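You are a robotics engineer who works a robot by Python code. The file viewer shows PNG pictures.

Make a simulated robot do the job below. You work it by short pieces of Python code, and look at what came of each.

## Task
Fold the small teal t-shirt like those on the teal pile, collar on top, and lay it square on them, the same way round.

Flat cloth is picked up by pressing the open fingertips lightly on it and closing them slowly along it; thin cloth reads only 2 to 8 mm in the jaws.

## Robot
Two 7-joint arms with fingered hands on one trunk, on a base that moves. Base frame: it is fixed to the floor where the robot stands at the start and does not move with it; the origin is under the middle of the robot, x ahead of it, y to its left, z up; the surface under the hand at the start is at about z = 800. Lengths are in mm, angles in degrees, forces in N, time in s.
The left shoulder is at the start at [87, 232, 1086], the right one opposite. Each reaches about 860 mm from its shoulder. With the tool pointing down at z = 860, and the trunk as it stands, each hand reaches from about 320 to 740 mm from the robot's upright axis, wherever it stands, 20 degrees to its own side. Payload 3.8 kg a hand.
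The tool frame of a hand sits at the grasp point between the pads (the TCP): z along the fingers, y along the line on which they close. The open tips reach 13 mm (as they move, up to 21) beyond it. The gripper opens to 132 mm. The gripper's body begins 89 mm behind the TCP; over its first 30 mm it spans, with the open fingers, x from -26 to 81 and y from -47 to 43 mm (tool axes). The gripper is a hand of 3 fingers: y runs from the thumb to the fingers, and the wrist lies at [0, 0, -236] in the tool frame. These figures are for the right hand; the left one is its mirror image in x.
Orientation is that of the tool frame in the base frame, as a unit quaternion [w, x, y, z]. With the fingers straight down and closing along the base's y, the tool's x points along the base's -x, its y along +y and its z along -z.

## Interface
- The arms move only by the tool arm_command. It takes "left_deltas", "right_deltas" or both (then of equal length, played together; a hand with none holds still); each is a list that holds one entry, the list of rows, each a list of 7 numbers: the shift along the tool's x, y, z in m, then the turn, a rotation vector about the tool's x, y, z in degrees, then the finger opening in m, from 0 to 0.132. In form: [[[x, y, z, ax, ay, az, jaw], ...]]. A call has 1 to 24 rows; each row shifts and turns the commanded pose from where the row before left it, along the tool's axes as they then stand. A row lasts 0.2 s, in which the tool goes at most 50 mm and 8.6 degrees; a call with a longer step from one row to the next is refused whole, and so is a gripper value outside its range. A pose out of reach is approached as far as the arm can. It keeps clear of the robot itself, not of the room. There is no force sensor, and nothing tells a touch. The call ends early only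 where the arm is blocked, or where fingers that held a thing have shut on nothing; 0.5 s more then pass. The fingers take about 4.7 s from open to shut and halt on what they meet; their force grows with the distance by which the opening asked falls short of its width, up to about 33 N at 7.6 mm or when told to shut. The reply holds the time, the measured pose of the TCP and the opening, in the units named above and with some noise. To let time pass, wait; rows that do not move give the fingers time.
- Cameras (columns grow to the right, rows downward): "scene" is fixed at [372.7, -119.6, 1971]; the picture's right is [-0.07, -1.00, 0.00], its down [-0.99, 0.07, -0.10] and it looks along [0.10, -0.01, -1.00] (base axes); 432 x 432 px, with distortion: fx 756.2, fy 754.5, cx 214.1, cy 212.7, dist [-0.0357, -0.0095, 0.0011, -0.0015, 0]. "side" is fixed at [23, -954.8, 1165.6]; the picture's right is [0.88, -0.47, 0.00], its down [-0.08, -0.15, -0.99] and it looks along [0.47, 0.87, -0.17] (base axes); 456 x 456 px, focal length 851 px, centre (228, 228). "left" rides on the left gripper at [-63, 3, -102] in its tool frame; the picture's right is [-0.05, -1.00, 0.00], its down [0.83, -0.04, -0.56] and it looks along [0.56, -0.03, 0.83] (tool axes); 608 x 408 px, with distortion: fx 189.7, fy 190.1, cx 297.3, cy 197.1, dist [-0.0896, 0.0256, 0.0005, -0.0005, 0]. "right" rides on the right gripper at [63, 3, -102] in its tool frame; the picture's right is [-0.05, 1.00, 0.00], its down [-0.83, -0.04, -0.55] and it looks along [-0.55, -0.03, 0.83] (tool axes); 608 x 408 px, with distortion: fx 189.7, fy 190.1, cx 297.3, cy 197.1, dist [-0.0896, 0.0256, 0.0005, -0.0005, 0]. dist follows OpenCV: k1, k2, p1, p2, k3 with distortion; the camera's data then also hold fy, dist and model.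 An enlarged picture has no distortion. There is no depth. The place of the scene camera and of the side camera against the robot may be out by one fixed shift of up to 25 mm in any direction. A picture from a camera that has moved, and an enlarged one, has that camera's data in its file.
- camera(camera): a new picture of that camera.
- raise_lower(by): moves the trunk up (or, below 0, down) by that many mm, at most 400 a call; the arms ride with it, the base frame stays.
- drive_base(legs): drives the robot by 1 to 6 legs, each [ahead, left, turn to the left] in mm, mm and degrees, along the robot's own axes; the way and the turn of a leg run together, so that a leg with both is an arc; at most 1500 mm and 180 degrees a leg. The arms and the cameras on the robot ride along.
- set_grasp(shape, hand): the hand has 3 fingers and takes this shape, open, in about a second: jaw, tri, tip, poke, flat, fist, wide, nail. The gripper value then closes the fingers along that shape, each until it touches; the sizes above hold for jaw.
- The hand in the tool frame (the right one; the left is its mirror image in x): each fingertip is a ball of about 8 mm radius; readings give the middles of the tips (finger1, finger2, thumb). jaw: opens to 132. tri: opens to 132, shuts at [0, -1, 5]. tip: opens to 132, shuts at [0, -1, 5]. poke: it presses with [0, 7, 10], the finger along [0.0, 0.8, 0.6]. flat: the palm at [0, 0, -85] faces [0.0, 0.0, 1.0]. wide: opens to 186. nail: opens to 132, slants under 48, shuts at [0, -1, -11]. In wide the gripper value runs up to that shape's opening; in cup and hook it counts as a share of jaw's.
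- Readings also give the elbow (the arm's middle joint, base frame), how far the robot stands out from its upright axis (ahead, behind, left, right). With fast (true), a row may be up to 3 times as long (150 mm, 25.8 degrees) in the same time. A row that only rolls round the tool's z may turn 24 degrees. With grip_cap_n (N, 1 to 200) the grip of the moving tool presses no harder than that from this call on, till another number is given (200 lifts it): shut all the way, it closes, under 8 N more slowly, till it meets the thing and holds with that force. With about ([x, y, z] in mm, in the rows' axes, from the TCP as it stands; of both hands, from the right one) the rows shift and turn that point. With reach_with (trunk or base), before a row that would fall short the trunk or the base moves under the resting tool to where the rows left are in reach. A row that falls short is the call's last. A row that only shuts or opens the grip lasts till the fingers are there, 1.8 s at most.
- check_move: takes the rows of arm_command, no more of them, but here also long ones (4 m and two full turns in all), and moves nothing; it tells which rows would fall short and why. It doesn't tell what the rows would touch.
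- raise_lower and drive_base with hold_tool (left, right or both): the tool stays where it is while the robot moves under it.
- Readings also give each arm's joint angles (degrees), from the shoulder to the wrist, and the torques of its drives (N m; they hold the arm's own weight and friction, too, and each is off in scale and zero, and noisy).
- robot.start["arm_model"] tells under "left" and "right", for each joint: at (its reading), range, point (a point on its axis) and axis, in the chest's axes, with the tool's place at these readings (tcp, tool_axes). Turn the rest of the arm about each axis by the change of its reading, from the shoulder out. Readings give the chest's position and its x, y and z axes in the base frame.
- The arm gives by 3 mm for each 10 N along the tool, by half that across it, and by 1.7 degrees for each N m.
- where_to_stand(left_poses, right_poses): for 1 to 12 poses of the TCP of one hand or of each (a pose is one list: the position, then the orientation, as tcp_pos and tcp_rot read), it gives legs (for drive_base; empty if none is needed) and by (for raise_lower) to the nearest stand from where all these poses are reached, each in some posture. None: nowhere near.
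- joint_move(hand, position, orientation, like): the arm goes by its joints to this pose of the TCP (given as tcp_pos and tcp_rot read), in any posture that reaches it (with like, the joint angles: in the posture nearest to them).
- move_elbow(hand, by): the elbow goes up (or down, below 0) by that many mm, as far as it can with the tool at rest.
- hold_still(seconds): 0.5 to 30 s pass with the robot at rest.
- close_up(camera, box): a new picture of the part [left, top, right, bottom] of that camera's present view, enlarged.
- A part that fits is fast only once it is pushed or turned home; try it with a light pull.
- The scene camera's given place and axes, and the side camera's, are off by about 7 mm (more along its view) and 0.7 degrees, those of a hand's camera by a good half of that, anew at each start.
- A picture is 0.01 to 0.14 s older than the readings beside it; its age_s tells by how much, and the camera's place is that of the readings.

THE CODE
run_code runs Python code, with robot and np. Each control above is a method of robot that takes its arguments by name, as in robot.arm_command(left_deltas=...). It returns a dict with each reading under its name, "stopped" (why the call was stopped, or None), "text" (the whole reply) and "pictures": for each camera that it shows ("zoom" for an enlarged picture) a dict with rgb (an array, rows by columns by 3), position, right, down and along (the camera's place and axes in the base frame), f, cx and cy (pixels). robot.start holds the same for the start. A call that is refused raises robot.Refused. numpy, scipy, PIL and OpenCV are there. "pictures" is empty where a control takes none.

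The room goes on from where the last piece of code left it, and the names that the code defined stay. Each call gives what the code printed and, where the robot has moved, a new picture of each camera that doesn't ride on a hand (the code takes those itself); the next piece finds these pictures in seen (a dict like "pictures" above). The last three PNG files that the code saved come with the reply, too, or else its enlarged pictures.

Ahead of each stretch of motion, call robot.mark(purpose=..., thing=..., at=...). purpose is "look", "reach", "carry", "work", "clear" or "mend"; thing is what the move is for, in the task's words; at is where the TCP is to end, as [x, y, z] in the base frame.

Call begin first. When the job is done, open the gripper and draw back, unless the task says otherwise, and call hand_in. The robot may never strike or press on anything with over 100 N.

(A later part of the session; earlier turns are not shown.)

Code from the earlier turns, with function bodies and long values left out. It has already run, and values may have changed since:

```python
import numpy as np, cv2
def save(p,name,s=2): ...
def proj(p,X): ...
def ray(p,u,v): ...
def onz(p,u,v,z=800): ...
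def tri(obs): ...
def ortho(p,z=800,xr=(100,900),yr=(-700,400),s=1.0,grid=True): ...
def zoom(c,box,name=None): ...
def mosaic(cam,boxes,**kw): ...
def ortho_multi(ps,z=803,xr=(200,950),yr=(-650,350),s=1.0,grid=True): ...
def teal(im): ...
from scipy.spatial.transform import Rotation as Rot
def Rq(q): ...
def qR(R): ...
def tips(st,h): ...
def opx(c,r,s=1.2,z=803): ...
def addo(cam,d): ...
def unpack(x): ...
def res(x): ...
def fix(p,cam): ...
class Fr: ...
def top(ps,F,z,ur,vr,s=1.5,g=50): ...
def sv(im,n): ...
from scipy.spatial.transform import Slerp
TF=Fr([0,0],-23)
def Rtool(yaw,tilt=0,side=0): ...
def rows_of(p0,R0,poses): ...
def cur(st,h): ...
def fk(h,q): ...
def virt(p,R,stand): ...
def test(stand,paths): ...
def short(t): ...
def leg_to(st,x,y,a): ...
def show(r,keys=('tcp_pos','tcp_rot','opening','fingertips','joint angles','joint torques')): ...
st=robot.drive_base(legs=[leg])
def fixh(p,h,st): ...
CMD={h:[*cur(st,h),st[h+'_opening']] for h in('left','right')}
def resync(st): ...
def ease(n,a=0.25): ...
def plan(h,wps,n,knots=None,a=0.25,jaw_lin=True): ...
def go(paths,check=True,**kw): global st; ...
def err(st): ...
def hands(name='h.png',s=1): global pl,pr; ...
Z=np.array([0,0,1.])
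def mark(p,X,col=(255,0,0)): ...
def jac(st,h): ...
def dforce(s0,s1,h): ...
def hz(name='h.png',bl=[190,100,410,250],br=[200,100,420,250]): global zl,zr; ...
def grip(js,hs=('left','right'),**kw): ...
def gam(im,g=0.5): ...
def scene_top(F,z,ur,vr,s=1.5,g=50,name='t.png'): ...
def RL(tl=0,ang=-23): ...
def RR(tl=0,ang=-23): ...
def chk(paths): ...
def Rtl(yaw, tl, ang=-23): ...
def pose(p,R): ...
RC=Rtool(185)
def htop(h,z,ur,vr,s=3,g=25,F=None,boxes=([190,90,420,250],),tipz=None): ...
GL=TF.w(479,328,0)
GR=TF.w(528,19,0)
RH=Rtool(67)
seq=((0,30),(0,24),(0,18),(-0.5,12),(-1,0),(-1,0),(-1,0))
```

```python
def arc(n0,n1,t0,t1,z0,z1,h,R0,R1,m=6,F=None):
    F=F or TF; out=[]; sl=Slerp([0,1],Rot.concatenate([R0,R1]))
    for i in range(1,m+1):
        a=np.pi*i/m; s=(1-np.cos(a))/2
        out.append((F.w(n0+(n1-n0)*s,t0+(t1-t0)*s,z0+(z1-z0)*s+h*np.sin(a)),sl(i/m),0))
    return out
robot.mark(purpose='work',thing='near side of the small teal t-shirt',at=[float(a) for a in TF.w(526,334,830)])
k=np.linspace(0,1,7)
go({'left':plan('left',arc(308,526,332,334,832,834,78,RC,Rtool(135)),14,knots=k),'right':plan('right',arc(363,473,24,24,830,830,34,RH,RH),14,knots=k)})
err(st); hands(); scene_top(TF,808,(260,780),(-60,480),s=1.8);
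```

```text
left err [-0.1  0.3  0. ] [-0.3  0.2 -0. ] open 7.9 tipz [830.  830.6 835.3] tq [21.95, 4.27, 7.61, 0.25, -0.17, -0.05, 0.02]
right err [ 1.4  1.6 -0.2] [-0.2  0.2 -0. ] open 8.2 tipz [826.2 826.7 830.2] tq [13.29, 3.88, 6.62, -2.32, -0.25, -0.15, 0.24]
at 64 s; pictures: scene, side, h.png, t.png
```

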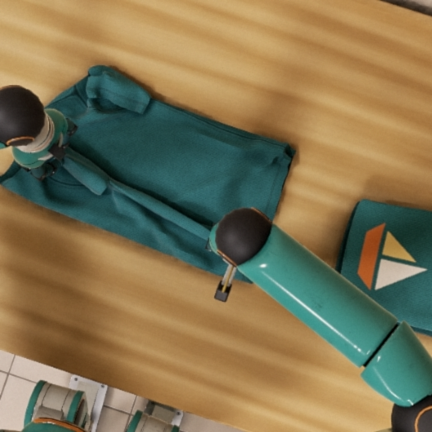

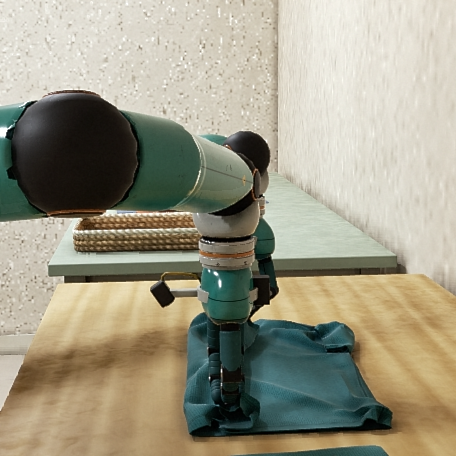

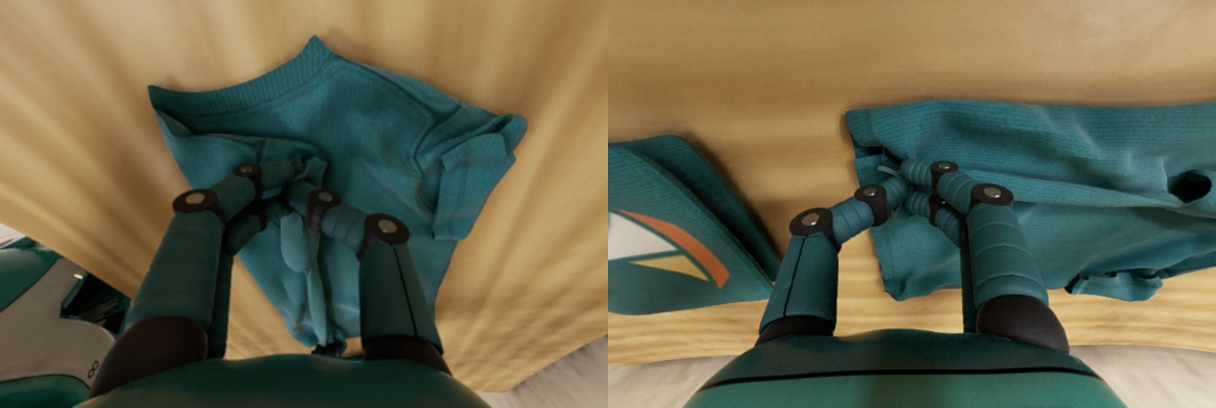

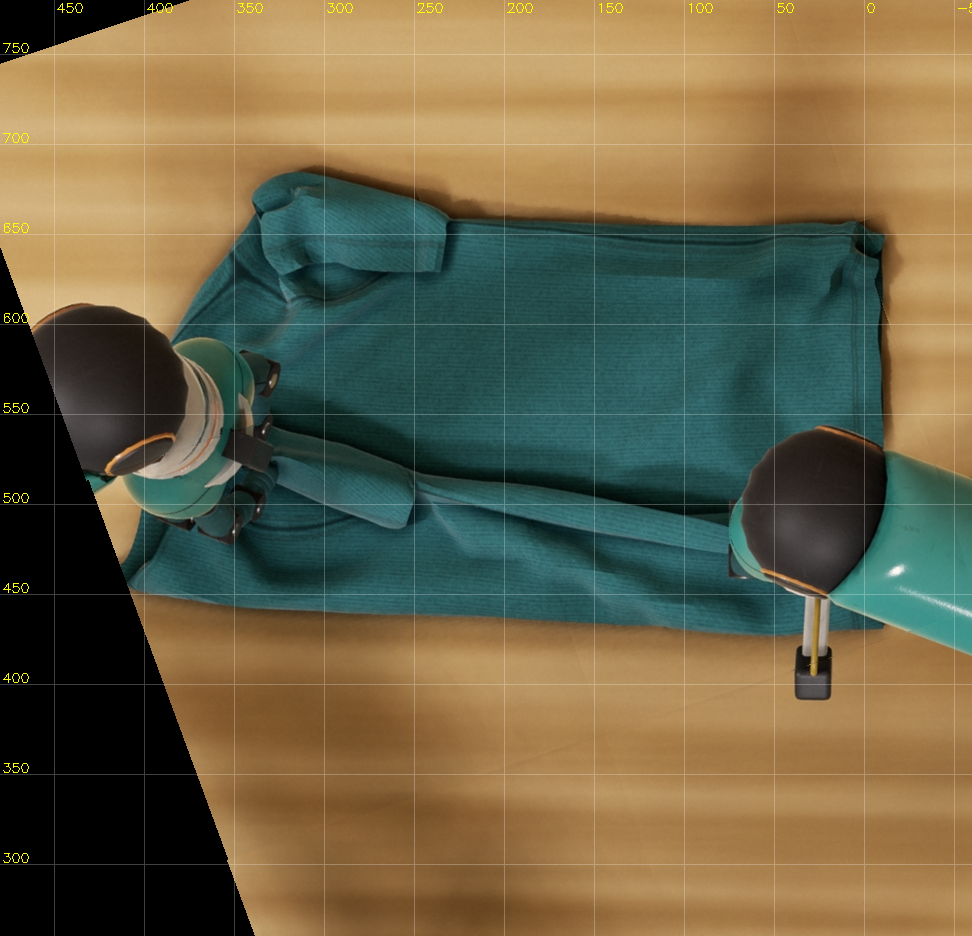

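```python
zc=zoom('left',[130,20,400,300]); save(gam(zc['rgb'],0.75),'a.png',2)
zd=zoom('right',[230,80,608,300]); save(gam(zd['rgb'],0.75),'b.png',2)
za=zoom('side',[170,300,326,456]); zb=zoom('scene',[0,110,150,260]); save(np.hstack([gam(za['rgb'][:432],0.75),gam(zb['rgb'],0.75)]),'c.png',1)
```

```text
at 64 s; pictures: a.png, b.png, c.png
```

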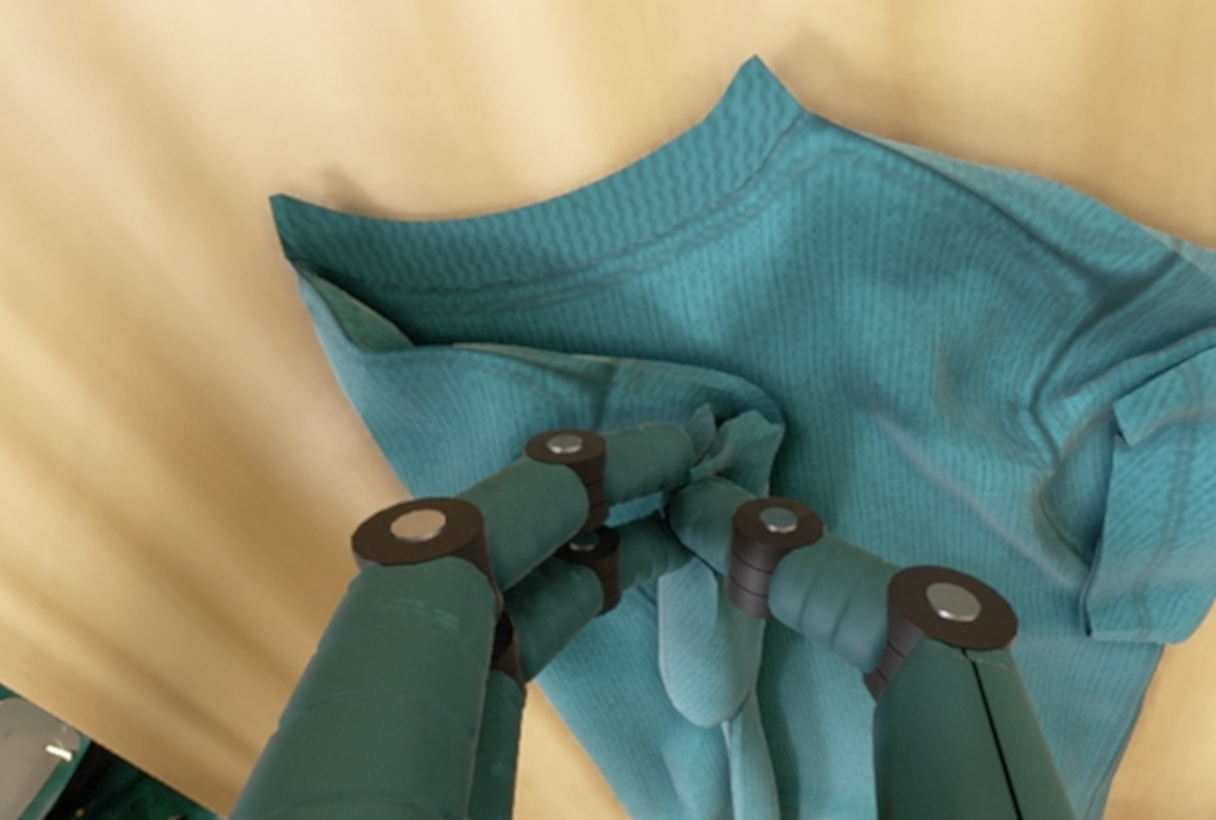

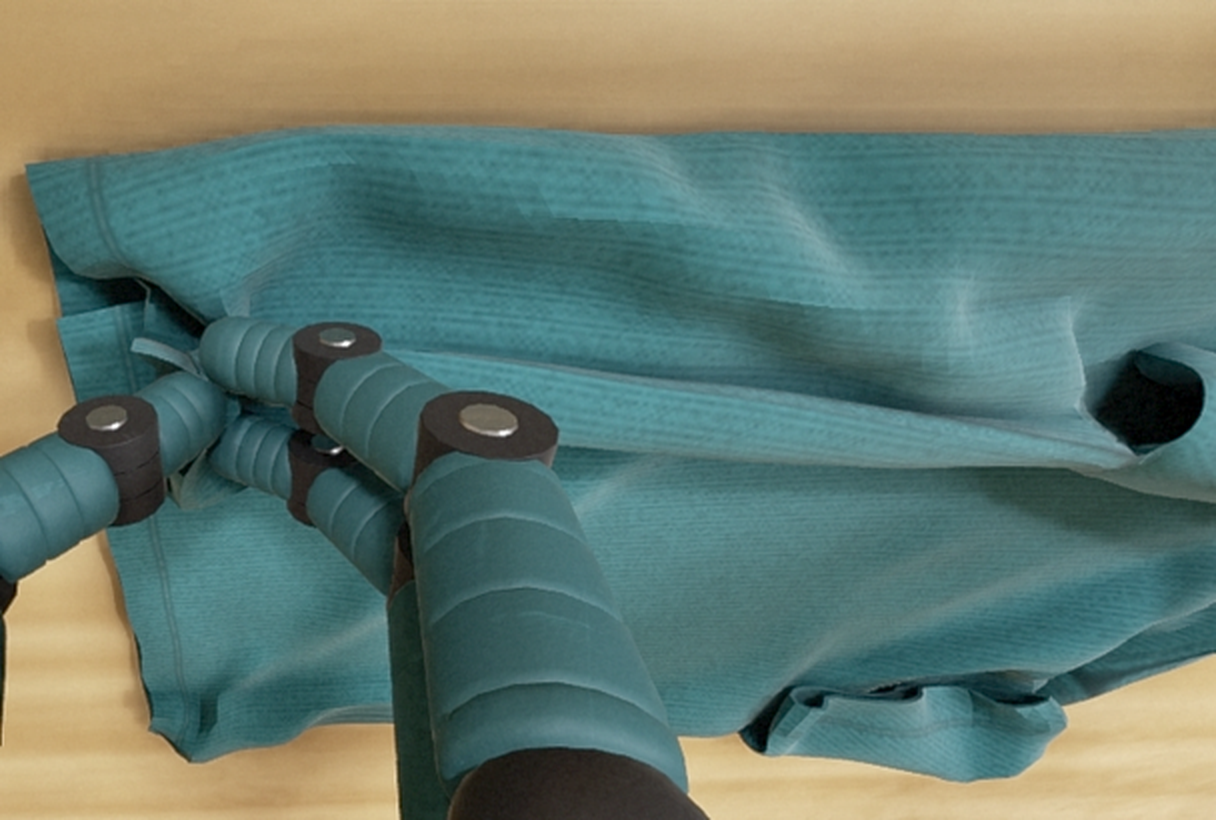

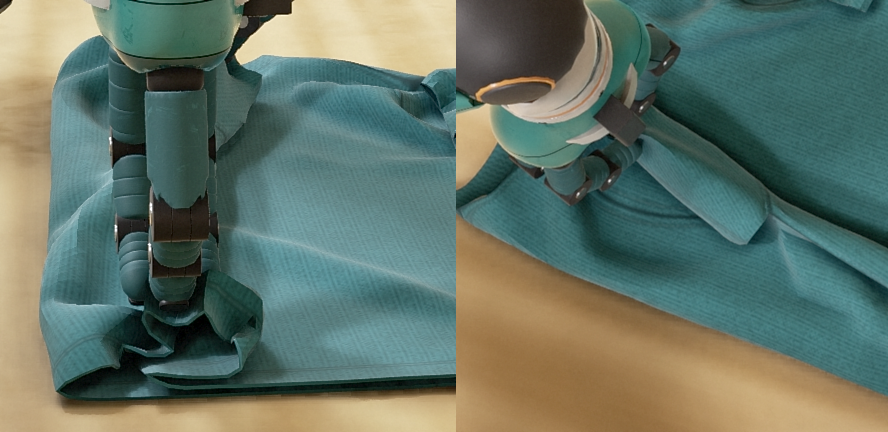

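```python
robot.mark(purpose='mend',thing='near side of the small teal t-shirt',at=[float(a) for a in TF.w(478,336,834)])
RCm=Rtool(155)
Lw=[(TF.w(478,333,884),Rtool(145),0),(TF.w(408,331,903),RCm,0)]
Rw=[(TF.w(455,24,845),RH,0),(TF.w(425,24,856),RH,0)]
go({'left':plan('left',Lw,8,knots=[0,.5,1],a=0.4),'right':plan('right',Rw,8,knots=[0,.5,1],a=0.4)})
err(st); hands(); scene_top(TF,808,(300,720),(-60,480),s=1.8);
```

```text
left err [-0.6  1.2  0. ] [-0.1  0.2  0.2] open 7.9 tipz [899.  899.6 904.3] tq [17.46, 3.73, 7.2, -1.64, -0.04, 0.03, -0.02]
right err [ 0.8  1.9 -0.1] [-0.2  0.2 -0. ] open 8.2 tipz [852.3 852.8 856.3] tq [12.18, 3.73, 6.38, -2.51, -0.16, -0.13, 0.21]
at 67 s; pictures: scene, side, h.png, t.png
```

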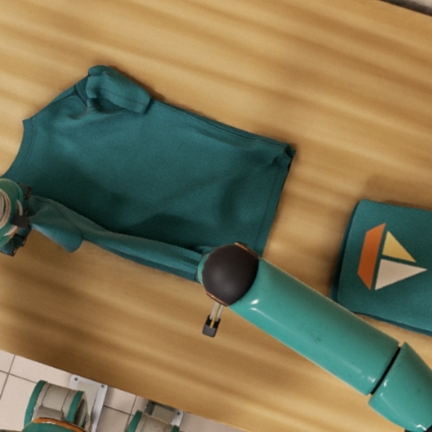

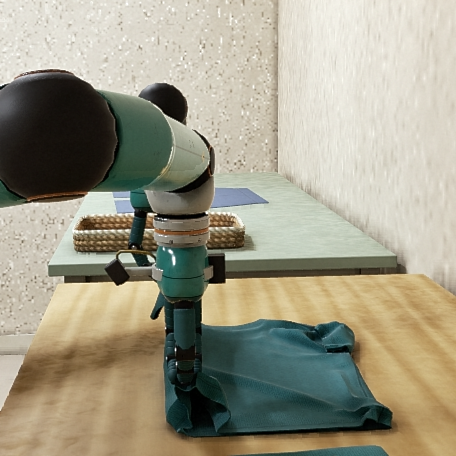

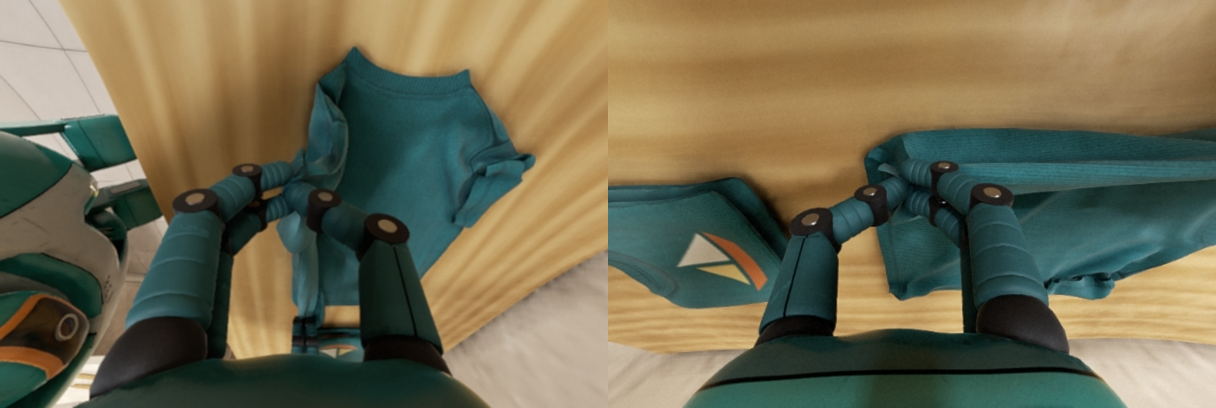

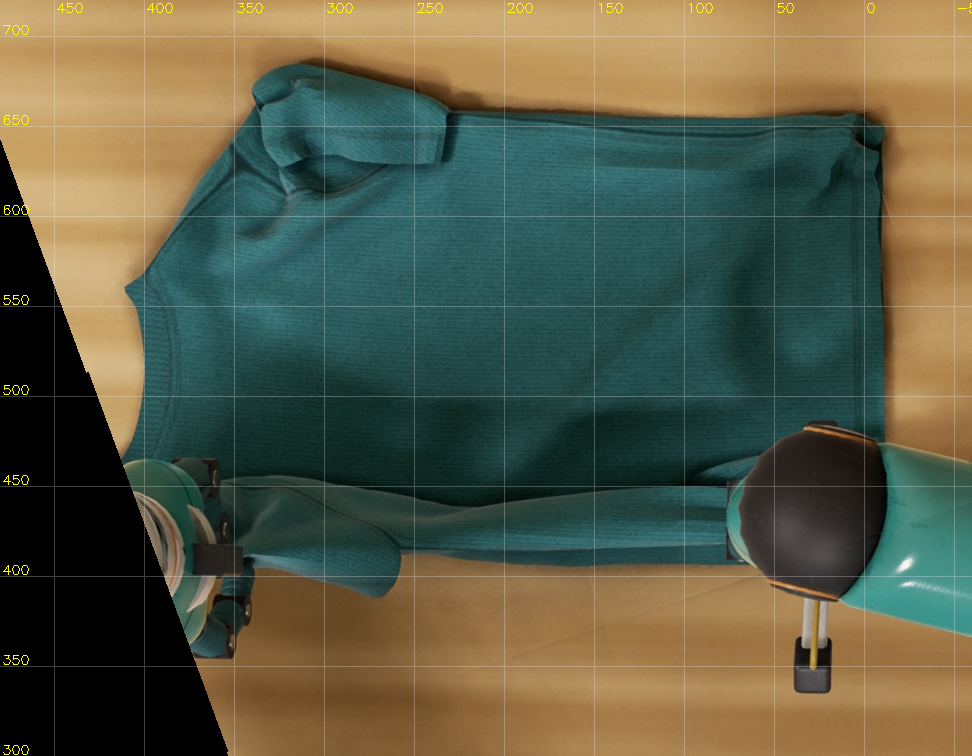

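```python
zc=zoom('left',[230,30,450,260]); save(gam(zc['rgb'],0.75),'a.png',2)
za=zoom('side',[130,290,290,450]); zb=zoom('scene',[0,150,130,280]); save(np.hstack([gam(za['rgb'][:432],0.7),gam(zb['rgb'],0.75)]),'c.png',1)
sv(htop('left',806,(370,620),(280,460),boxes=([230,30,450,260],)),'b.png')
```

```text
at 67 s; pictures: a.png, c.png, b.png
```

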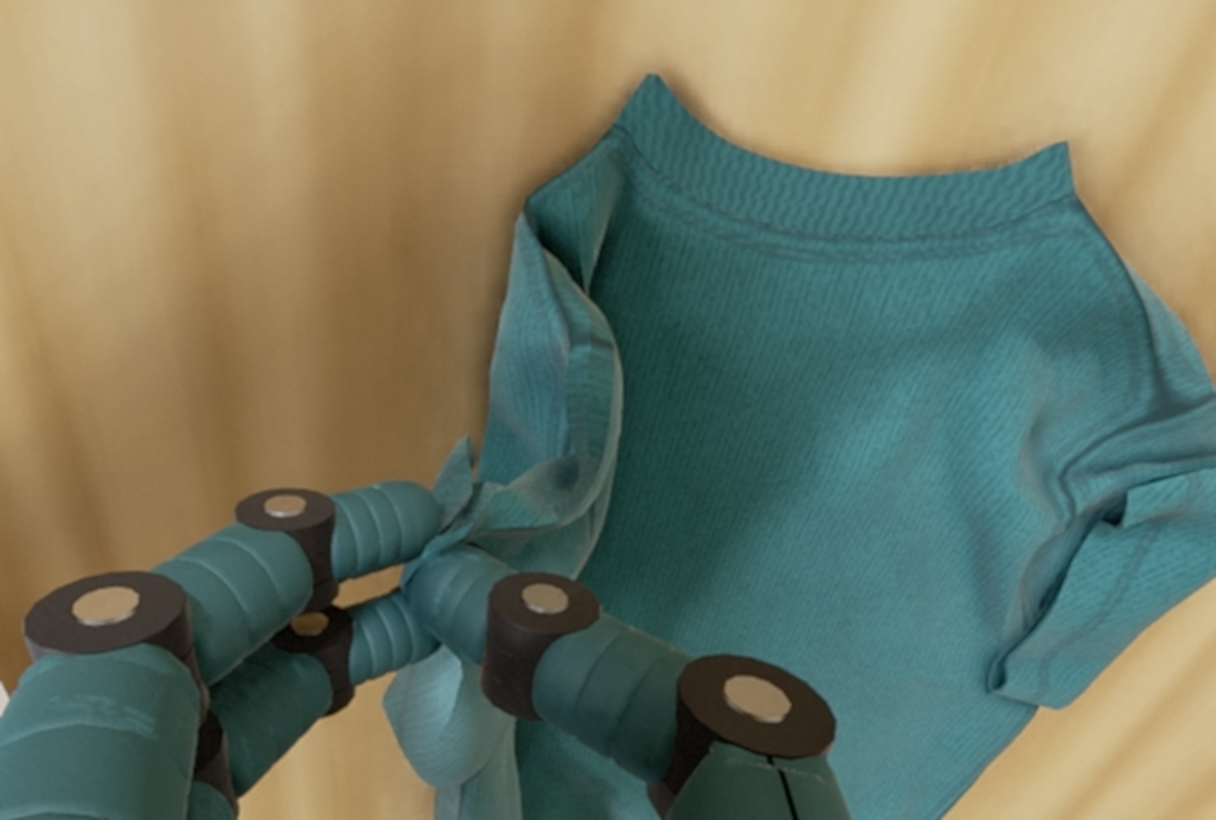

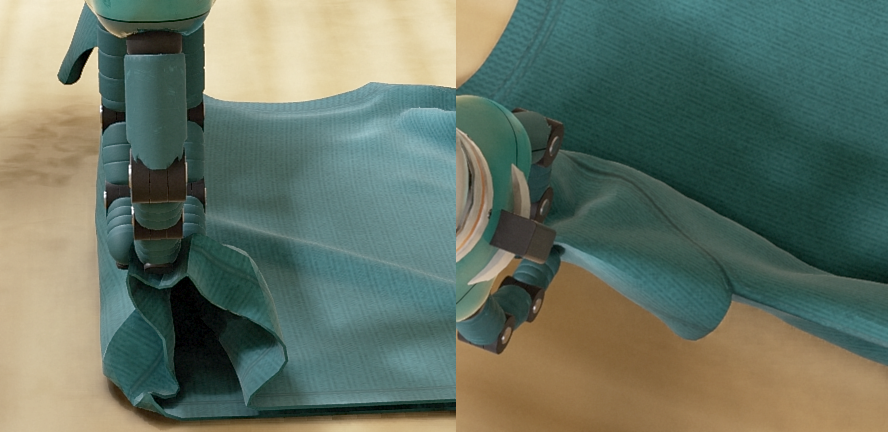

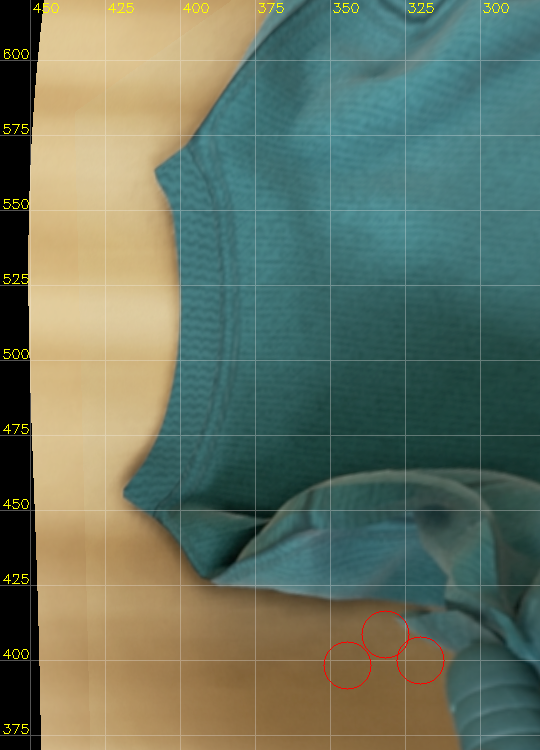

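```python
robot.mark(purpose='work',thing='near side of the small teal t-shirt',at=[float(a) for a in TF.w(476,334,836)])
Lw=[(TF.w(452,332,882),Rtool(150),0),(TF.w(478,334,838),Rtool(146),0)]
Rw=[(TF.w(452,24,848),RH,0),(TF.w(468,23,830),RH,0)]
go({'left':plan('left',Lw,7,knots=[0,.5,1],a=0.4),'right':plan('right',Rw,7,knots=[0,.5,1],a=0.4)})
err(st); hands(); scene_top(TF,808,(300,720),(-60,480),s=1.8); sv(htop('left',806,(370,620),(280,460),boxes=([160,30,400,260],)),'b.png')
```

```text
left err [-0.6  0.7 -0.2] [ 0.2 -0.  -0.1] open 7.3 tipz [833.8 834.3 839.1] tq [19.56, 3.64, 7.58, -0.54, -0.22, -0.07, 0.0]
right err [1.2 2.  0.1] [-0.2  0.2 -0. ] open 8.2 tipz [826.5 827.  830.5] tq [12.81, 3.96, 6.76, -1.85, -0.3, -0.07, 0.26]
at 71 s; pictures: scene, side, h.png, t.png, b.png
```

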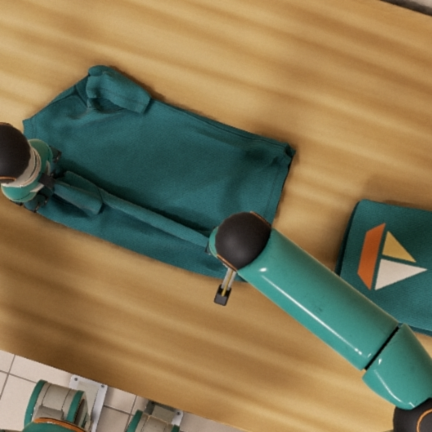

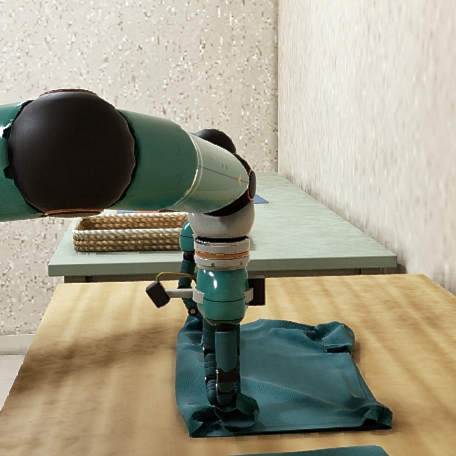

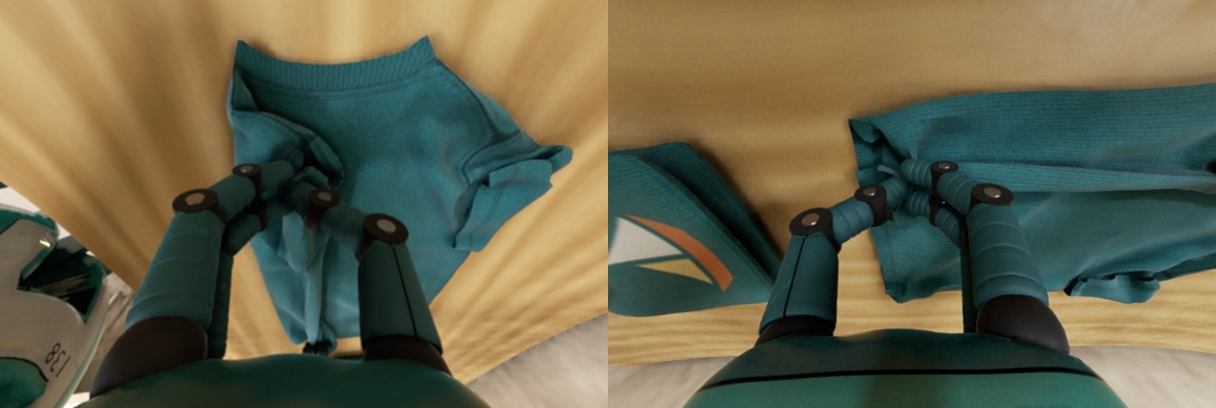

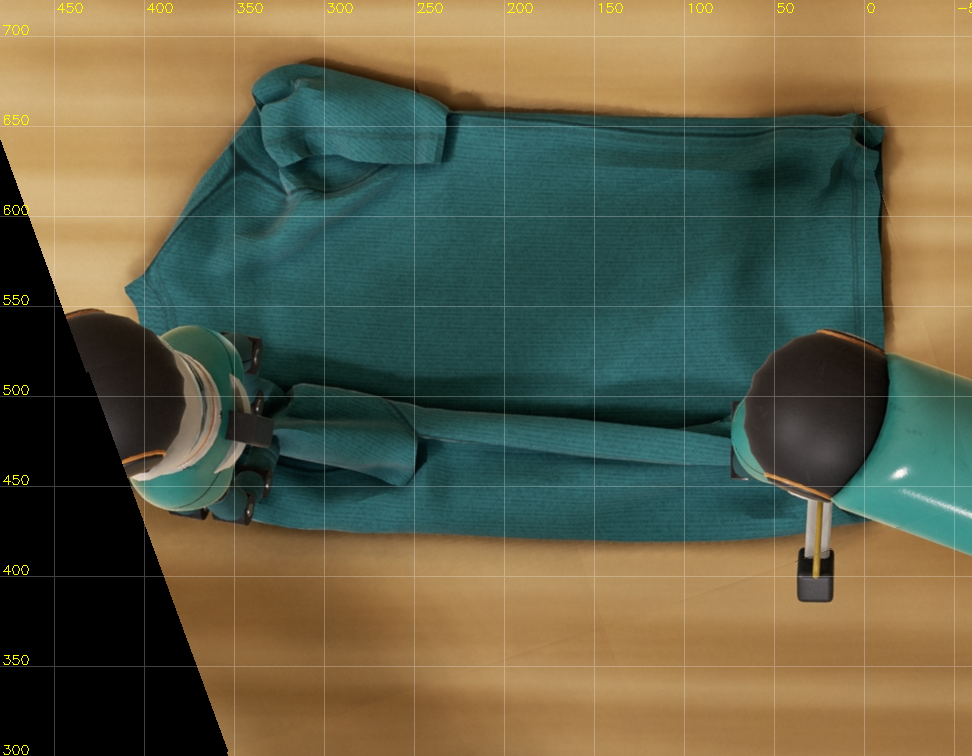

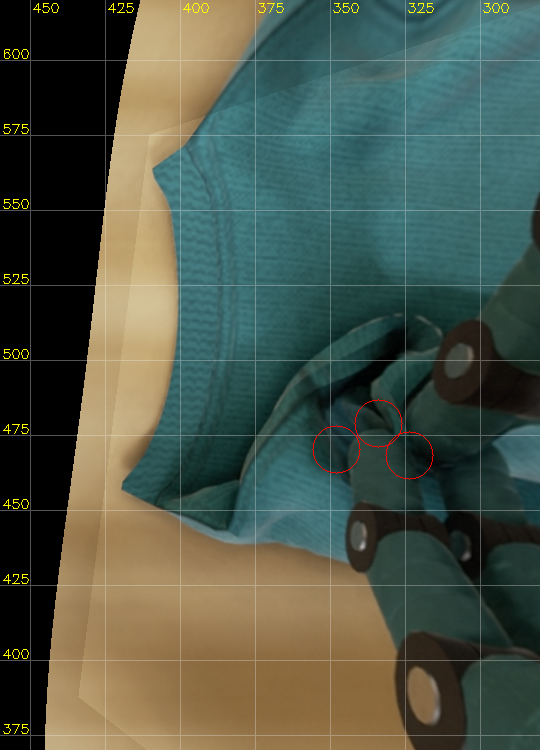

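```python
robot.mark(purpose='clear',thing='near side of the small teal t-shirt',at=[float(a) for a in TF.w(478,334,838)])
grip([12,24,36]); err(st)
hands(); scene_top(TF,808,(300,720),(-60,480),s=1.8); za=zoom('side',[150,290,310,450],'s.png')
```

```text
left err [-0.5  0.7  0.1] [ 0.1  0.1 -0.2] open 35.6 tipz [833.  832.9 834.2] tq [19.96, 4.25, 7.7, -0.2, -0.12, -0.06, -0.01]
right err [0.9 1.9 0.1] [-0.2  0.2 -0. ] open 36.0 tipz [825.4 825.3 825.7] tq [13.22, 3.88, 6.98, -1.97, -0.21, -0.07, 0.21]
at 73 s; pictures: scene, side, h.png, t.png, s.png
```

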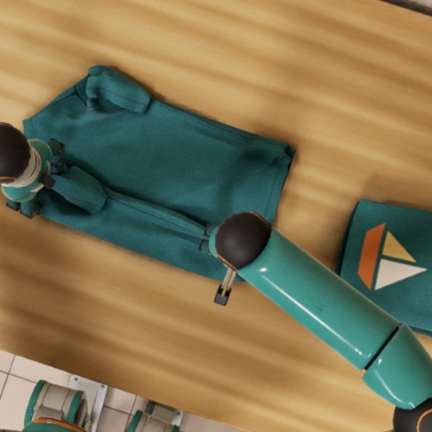

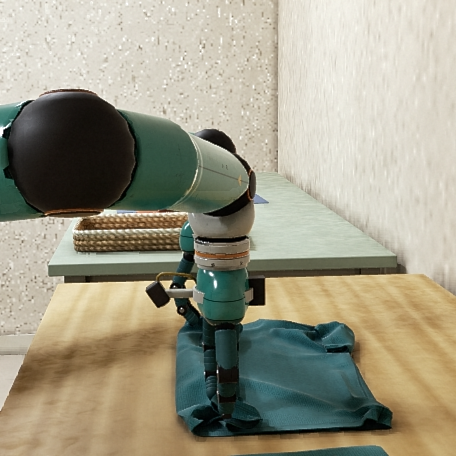

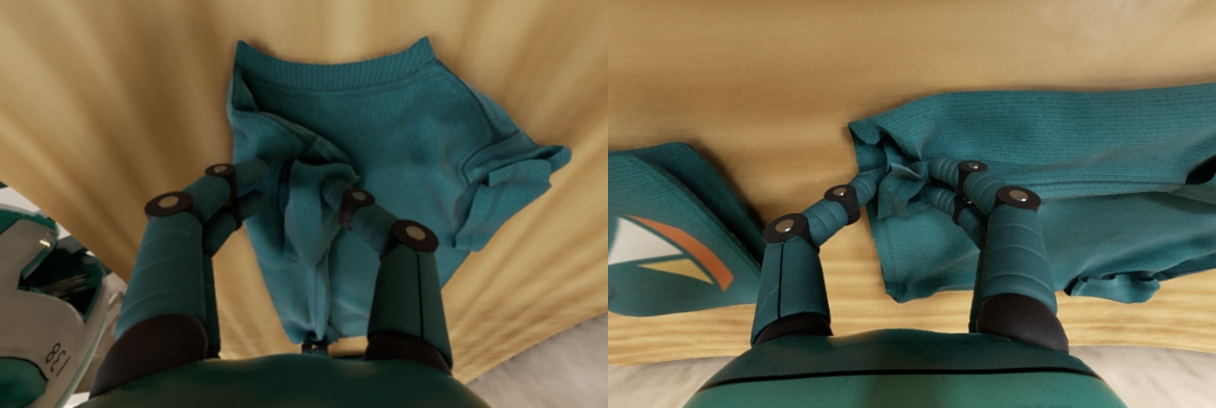

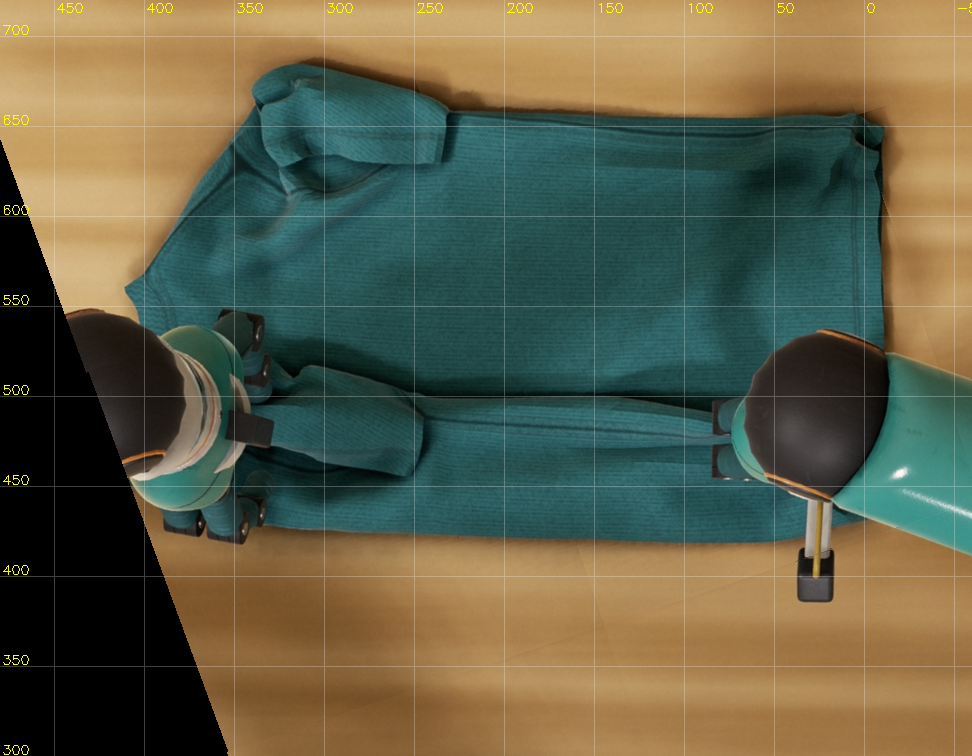

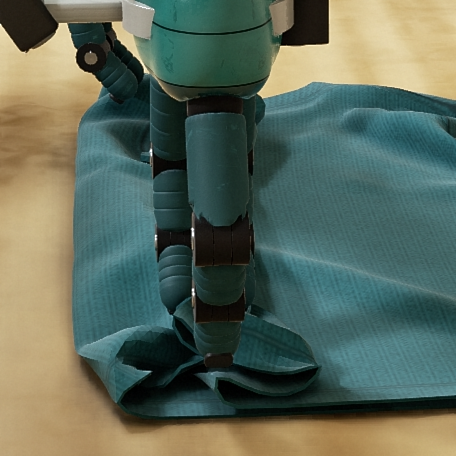

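```python
robot.mark(purpose='work',thing='near sleeve of the small teal t-shirt',at=[float(a) for a in TF.w(600,305,850)])
Rb=Rtool(152)
Lw=[(TF.w(486,328,833),Rtool(148),36),(TF.w(530,312,831),Rb,36),(TF.w(575,305,830),Rb,36),(TF.w(600,305,862),Rb,38)]
Rw=[(TF.w(472,22,858),RH,36),(TF.w(540,20,868),RH,36),(TF.w(625,20,858),RH,36)]
go({'left':plan('left',Lw,12),'right':plan('right',Rw,12)})
err(st); hands(); scene_top(TF,808,(300,720),(-60,480),s=1.8); za=zoom('side',[150,290,400,450],'s.png')
```

```text
left err [-0.6  0.8 -0.3] [-0.1 -0.1  0.2] open 37.3 tipz [855.9 855.8 857.5] tq [25.29, 4.19, 7.04, 0.1, -0.14, -0.07, -0.03]
right err [ 0.5  2.4 -0.3] [-0.1  0.  -0. ] open 36.3 tipz [853.  852.8 853.3] tq [17.32, 5.43, 6.41, -2.22, -0.3, -0.05, 0.2]
at 76 s; pictures: scene, side, h.png, t.png, s.png
```

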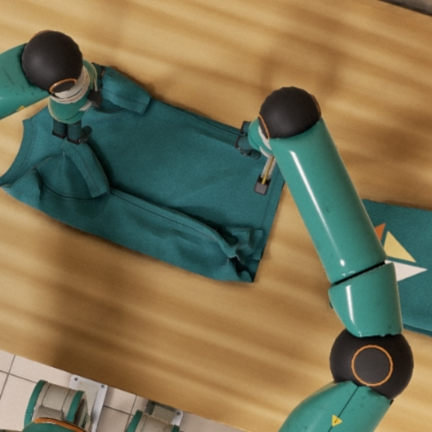

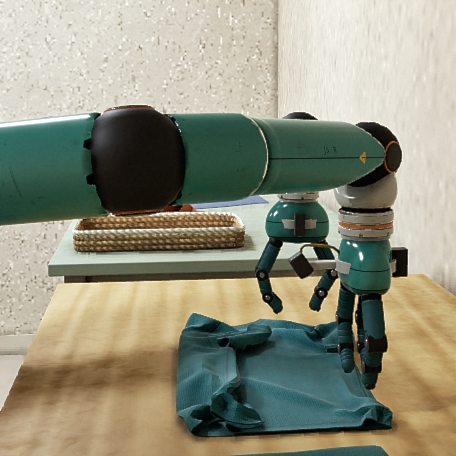

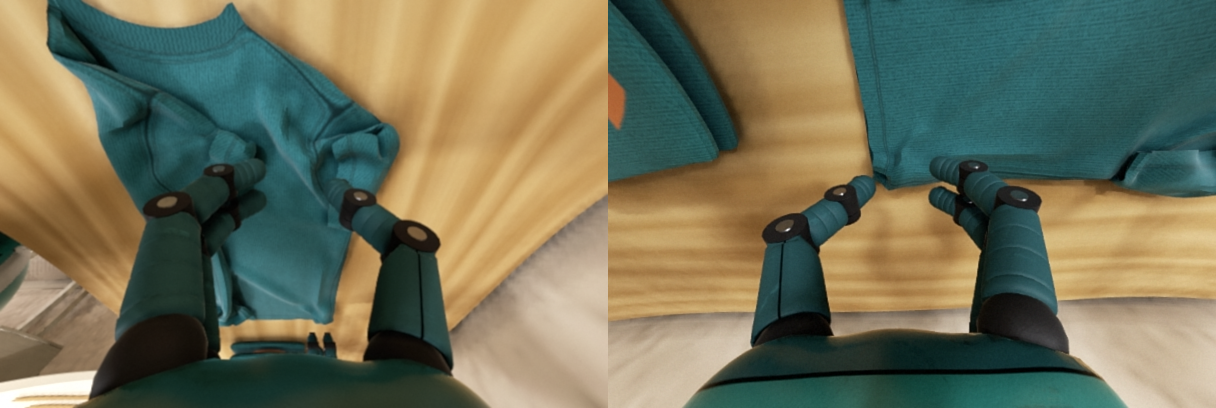

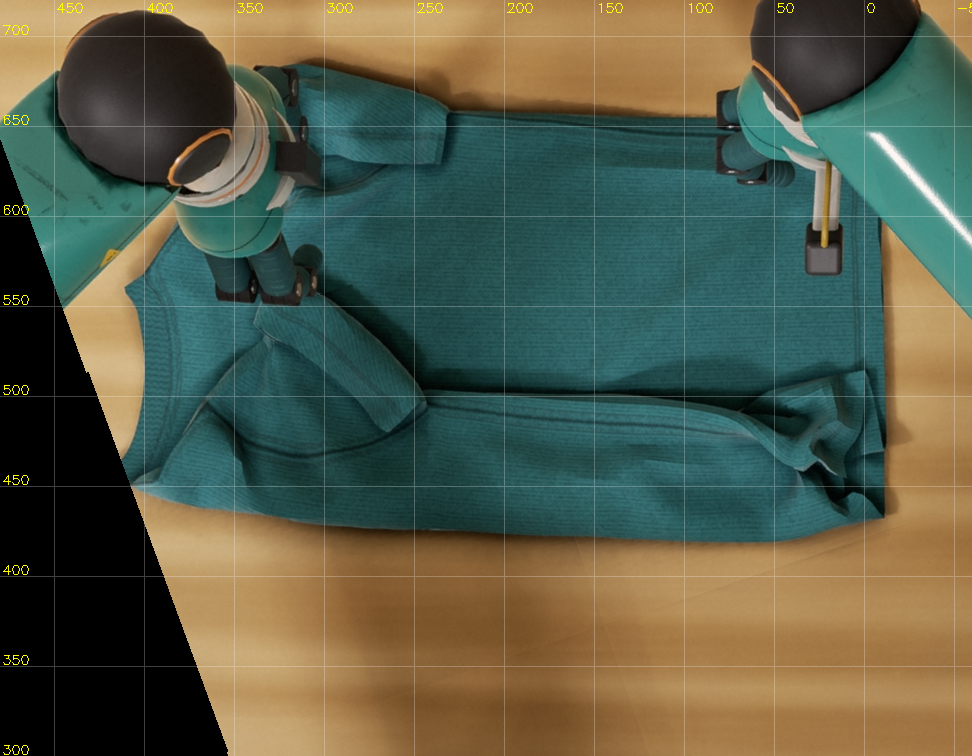

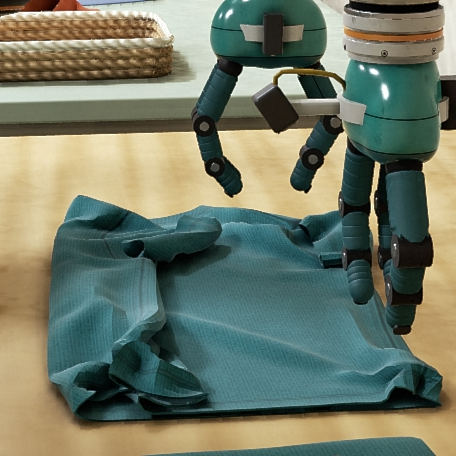

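```python
err(st)
print(TF.l(CMD['left'][0]),TF.l(CMD['right'][0]))
zc=zoom('left',[280,70,430,260]); save(gam(zc['rgb'],0.75),'a.png',2)
sv(np.hstack([htop('left',812,(540,740),(210,420),boxes=([280,70,430,260],)),htop('right',806,(540,740),(-50,130))]),'b.png')
zd=zoom('right',[470,120,608,220]); ze=zoom('right',[230,130,350,210]); sv(np.hstack([gam(zd['rgb'],0.75),gam(ze['rgb'],0.75)]),'c.png')
```

```text
left err [-0.6  0.8 -0.3] [-0.1 -0.1  0.2] open 37.3 tipz [855.9 855.8 857.5] tq [25.29, 4.19, 7.04, 0.1, -0.14, -0.07, -0.03]
right err [ 0.5  2.4 -0.3] [-0.1  0.  -0. ] open 36.3 tipz [853.  852.8 853.3] tq [17.32, 5.43, 6.41, -2.22, -0.3, -0.05, 0.2]
[600. 305. 862.] [625.  20. 858.]
at 76 s; pictures: a.png, b.png, c.png
```

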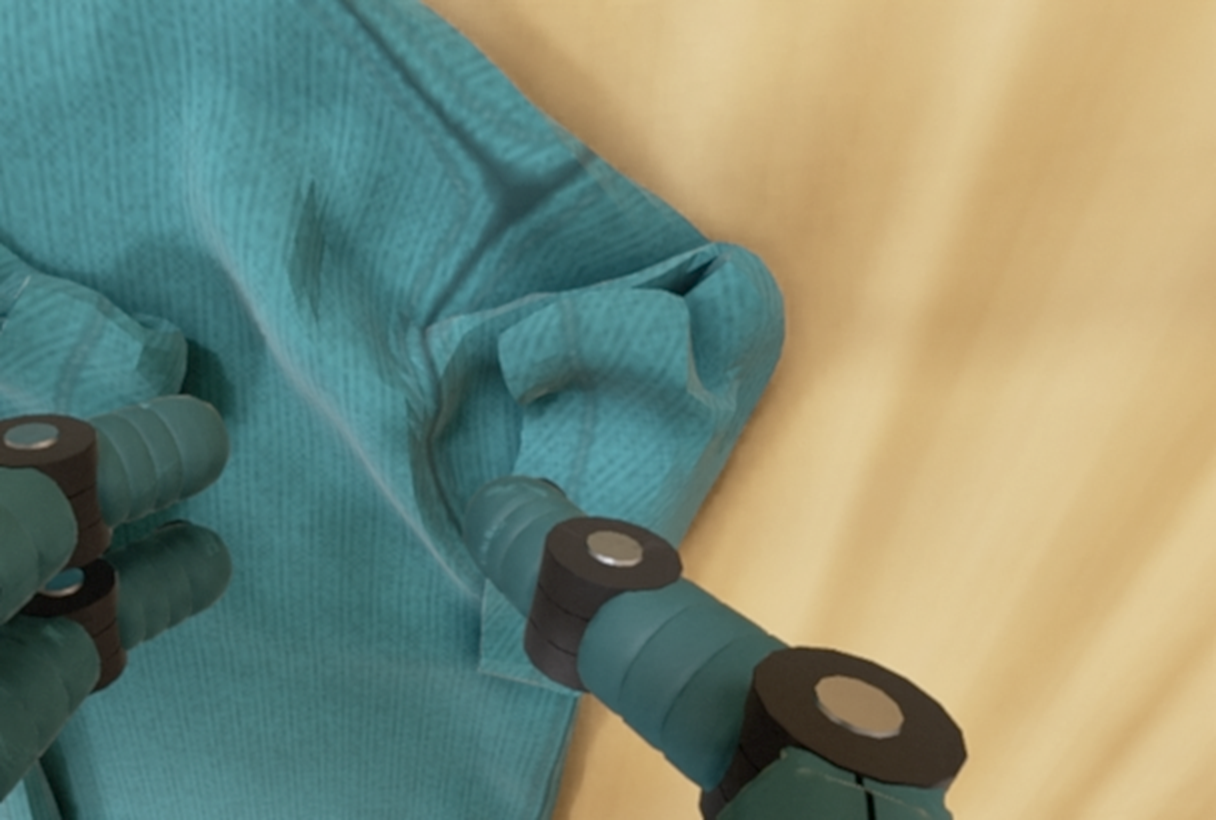

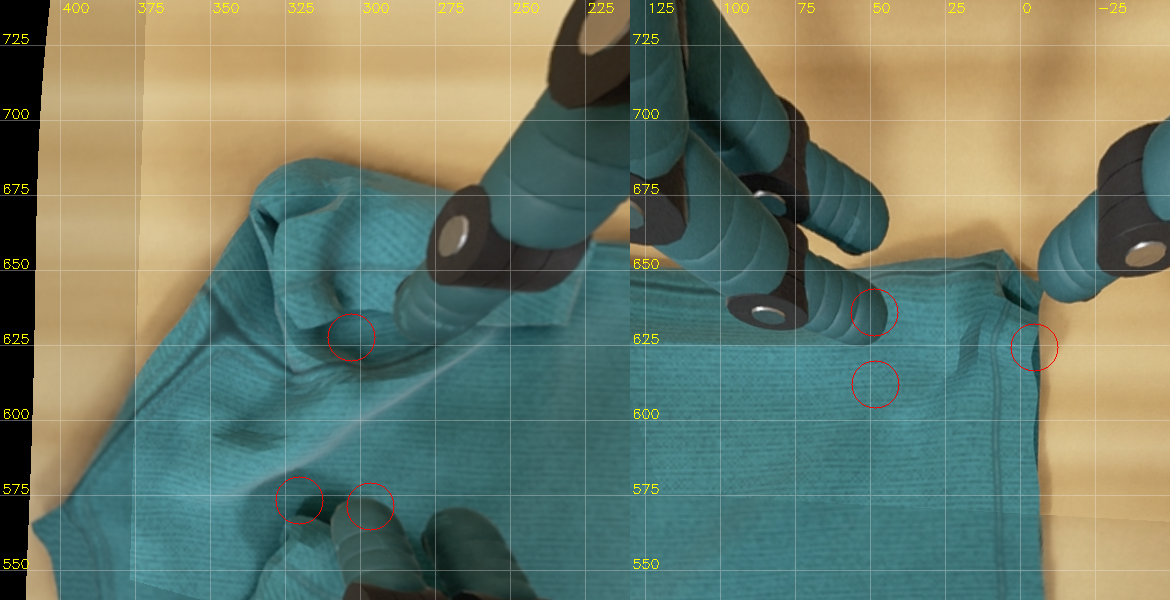

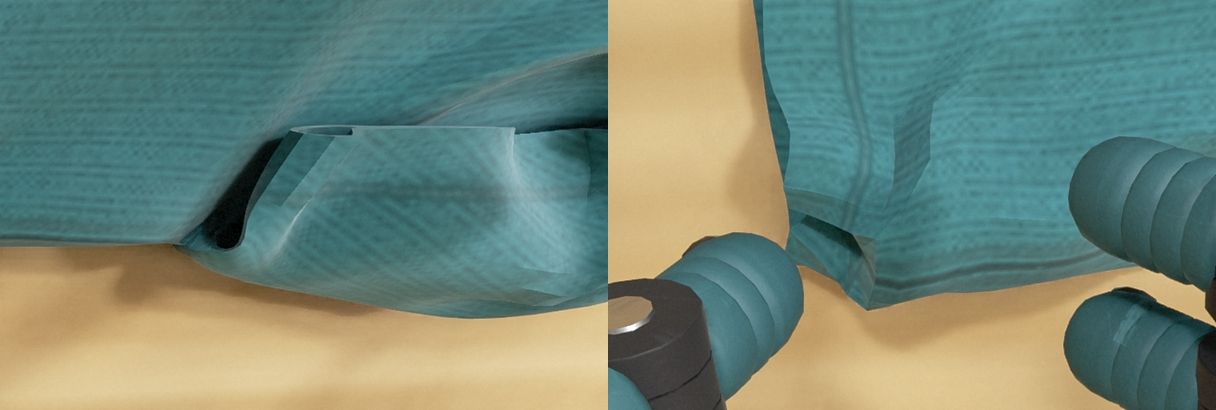

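```python
fzc=fixh(zc,'left',st); fzd=fixh(zd,'right',st); fze=fixh(ze,'right',st)
zb=zoom('scene',[80,55,160,135]); zs=zoom('side',[340,370,416,446]); zf=zoom('scene',[250,120,322,192])
X_,e=tri([(fzc,240,334),(fzd,292,130)]); print('cuff low',TF.l(X_).round(1),e)
X_,e=tri([(fzc,261,202),(fzd,514,129)]); print('cuff kink?',TF.l(X_).round(1),e)
sv(np.hstack([gam(zb['rgb'],0.75),gam(zs['rgb'][:432],0.75),gam(zf['rgb'],0.75)]),'a.png')
print(chk({'left':[(TF.w(663,302,819),Rtool(157),34)],'right':[(TF.w(646,22,811),Rtool(157),34)]}))
```

```text
cuff low [630.  230.9 809.5] [np.float64(2.8), np.float64(2.8)]
cuff kink? [637.5 299.9 797.2] [np.float64(2.3), np.float64(2.3)]
every row is in reach
at 76 s; pictures: scene, side, a.png
```

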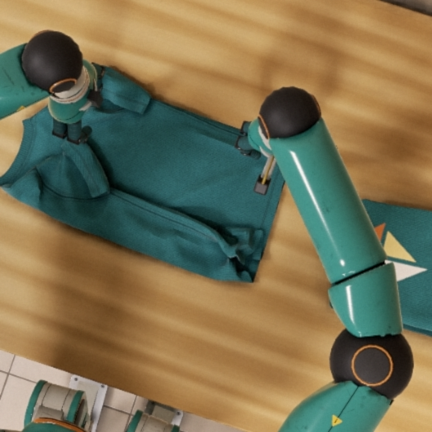

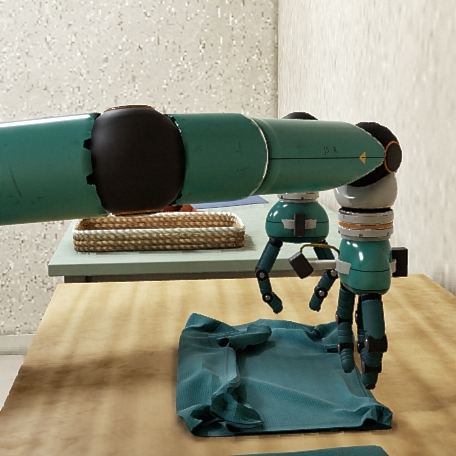

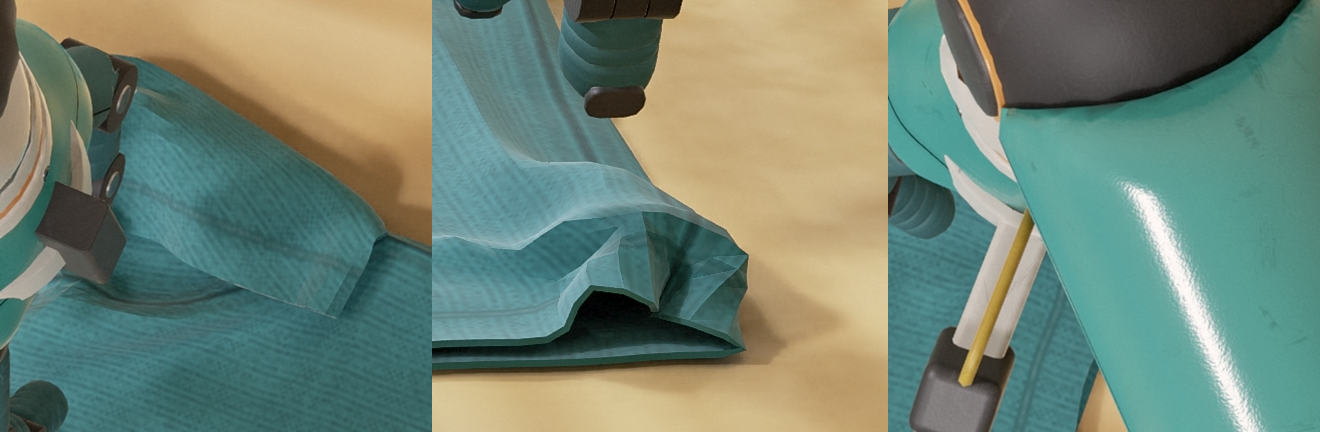

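```python
robot.mark(purpose='reach',thing='far side of the small teal t-shirt',at=[float(a) for a in TF.w(662,302,818)])
GL=TF.w(662,302,0); GR=TF.w(643,23,0); RA=Rtool(157)
pL=plan('left',[(GL+858*Z,RA,37),(GL+818*Z,RA,37)],17,knots=[0,0.7,1],a=0.15)
pR=plan('right',[(GR+850*Z,RA,38),(GR+811*Z,RA,38)],17,knots=[0,0.78,1],a=0.15)
print(np.abs(np.array(rows_of(*CMD['right'][:2],pR))[:,5]).max())
go({'left':pL,'right':pR}); err(st); hz(); zs=zoom('side',[310,290,456,446],'s.png')
```

```text
7.617778686581658
left err [-0.4  1.  -0.3] [-0.3  0.1 -0.2] open 37.3 tipz [811.9 812.  813.3] tq [26.55, 3.73, 5.09, 0.56, -0.12, -0.08, -0.01]
right err [0.7 1.6 0.8] [-0.  -0.2  0. ] open 37.6 tipz [807.  806.9 808.2] tq [16.59, 4.42, 5.38, -2.33, -0.17, -0.08, 0.17]
at 79 s; pictures: scene, side, h.png, s.png
```

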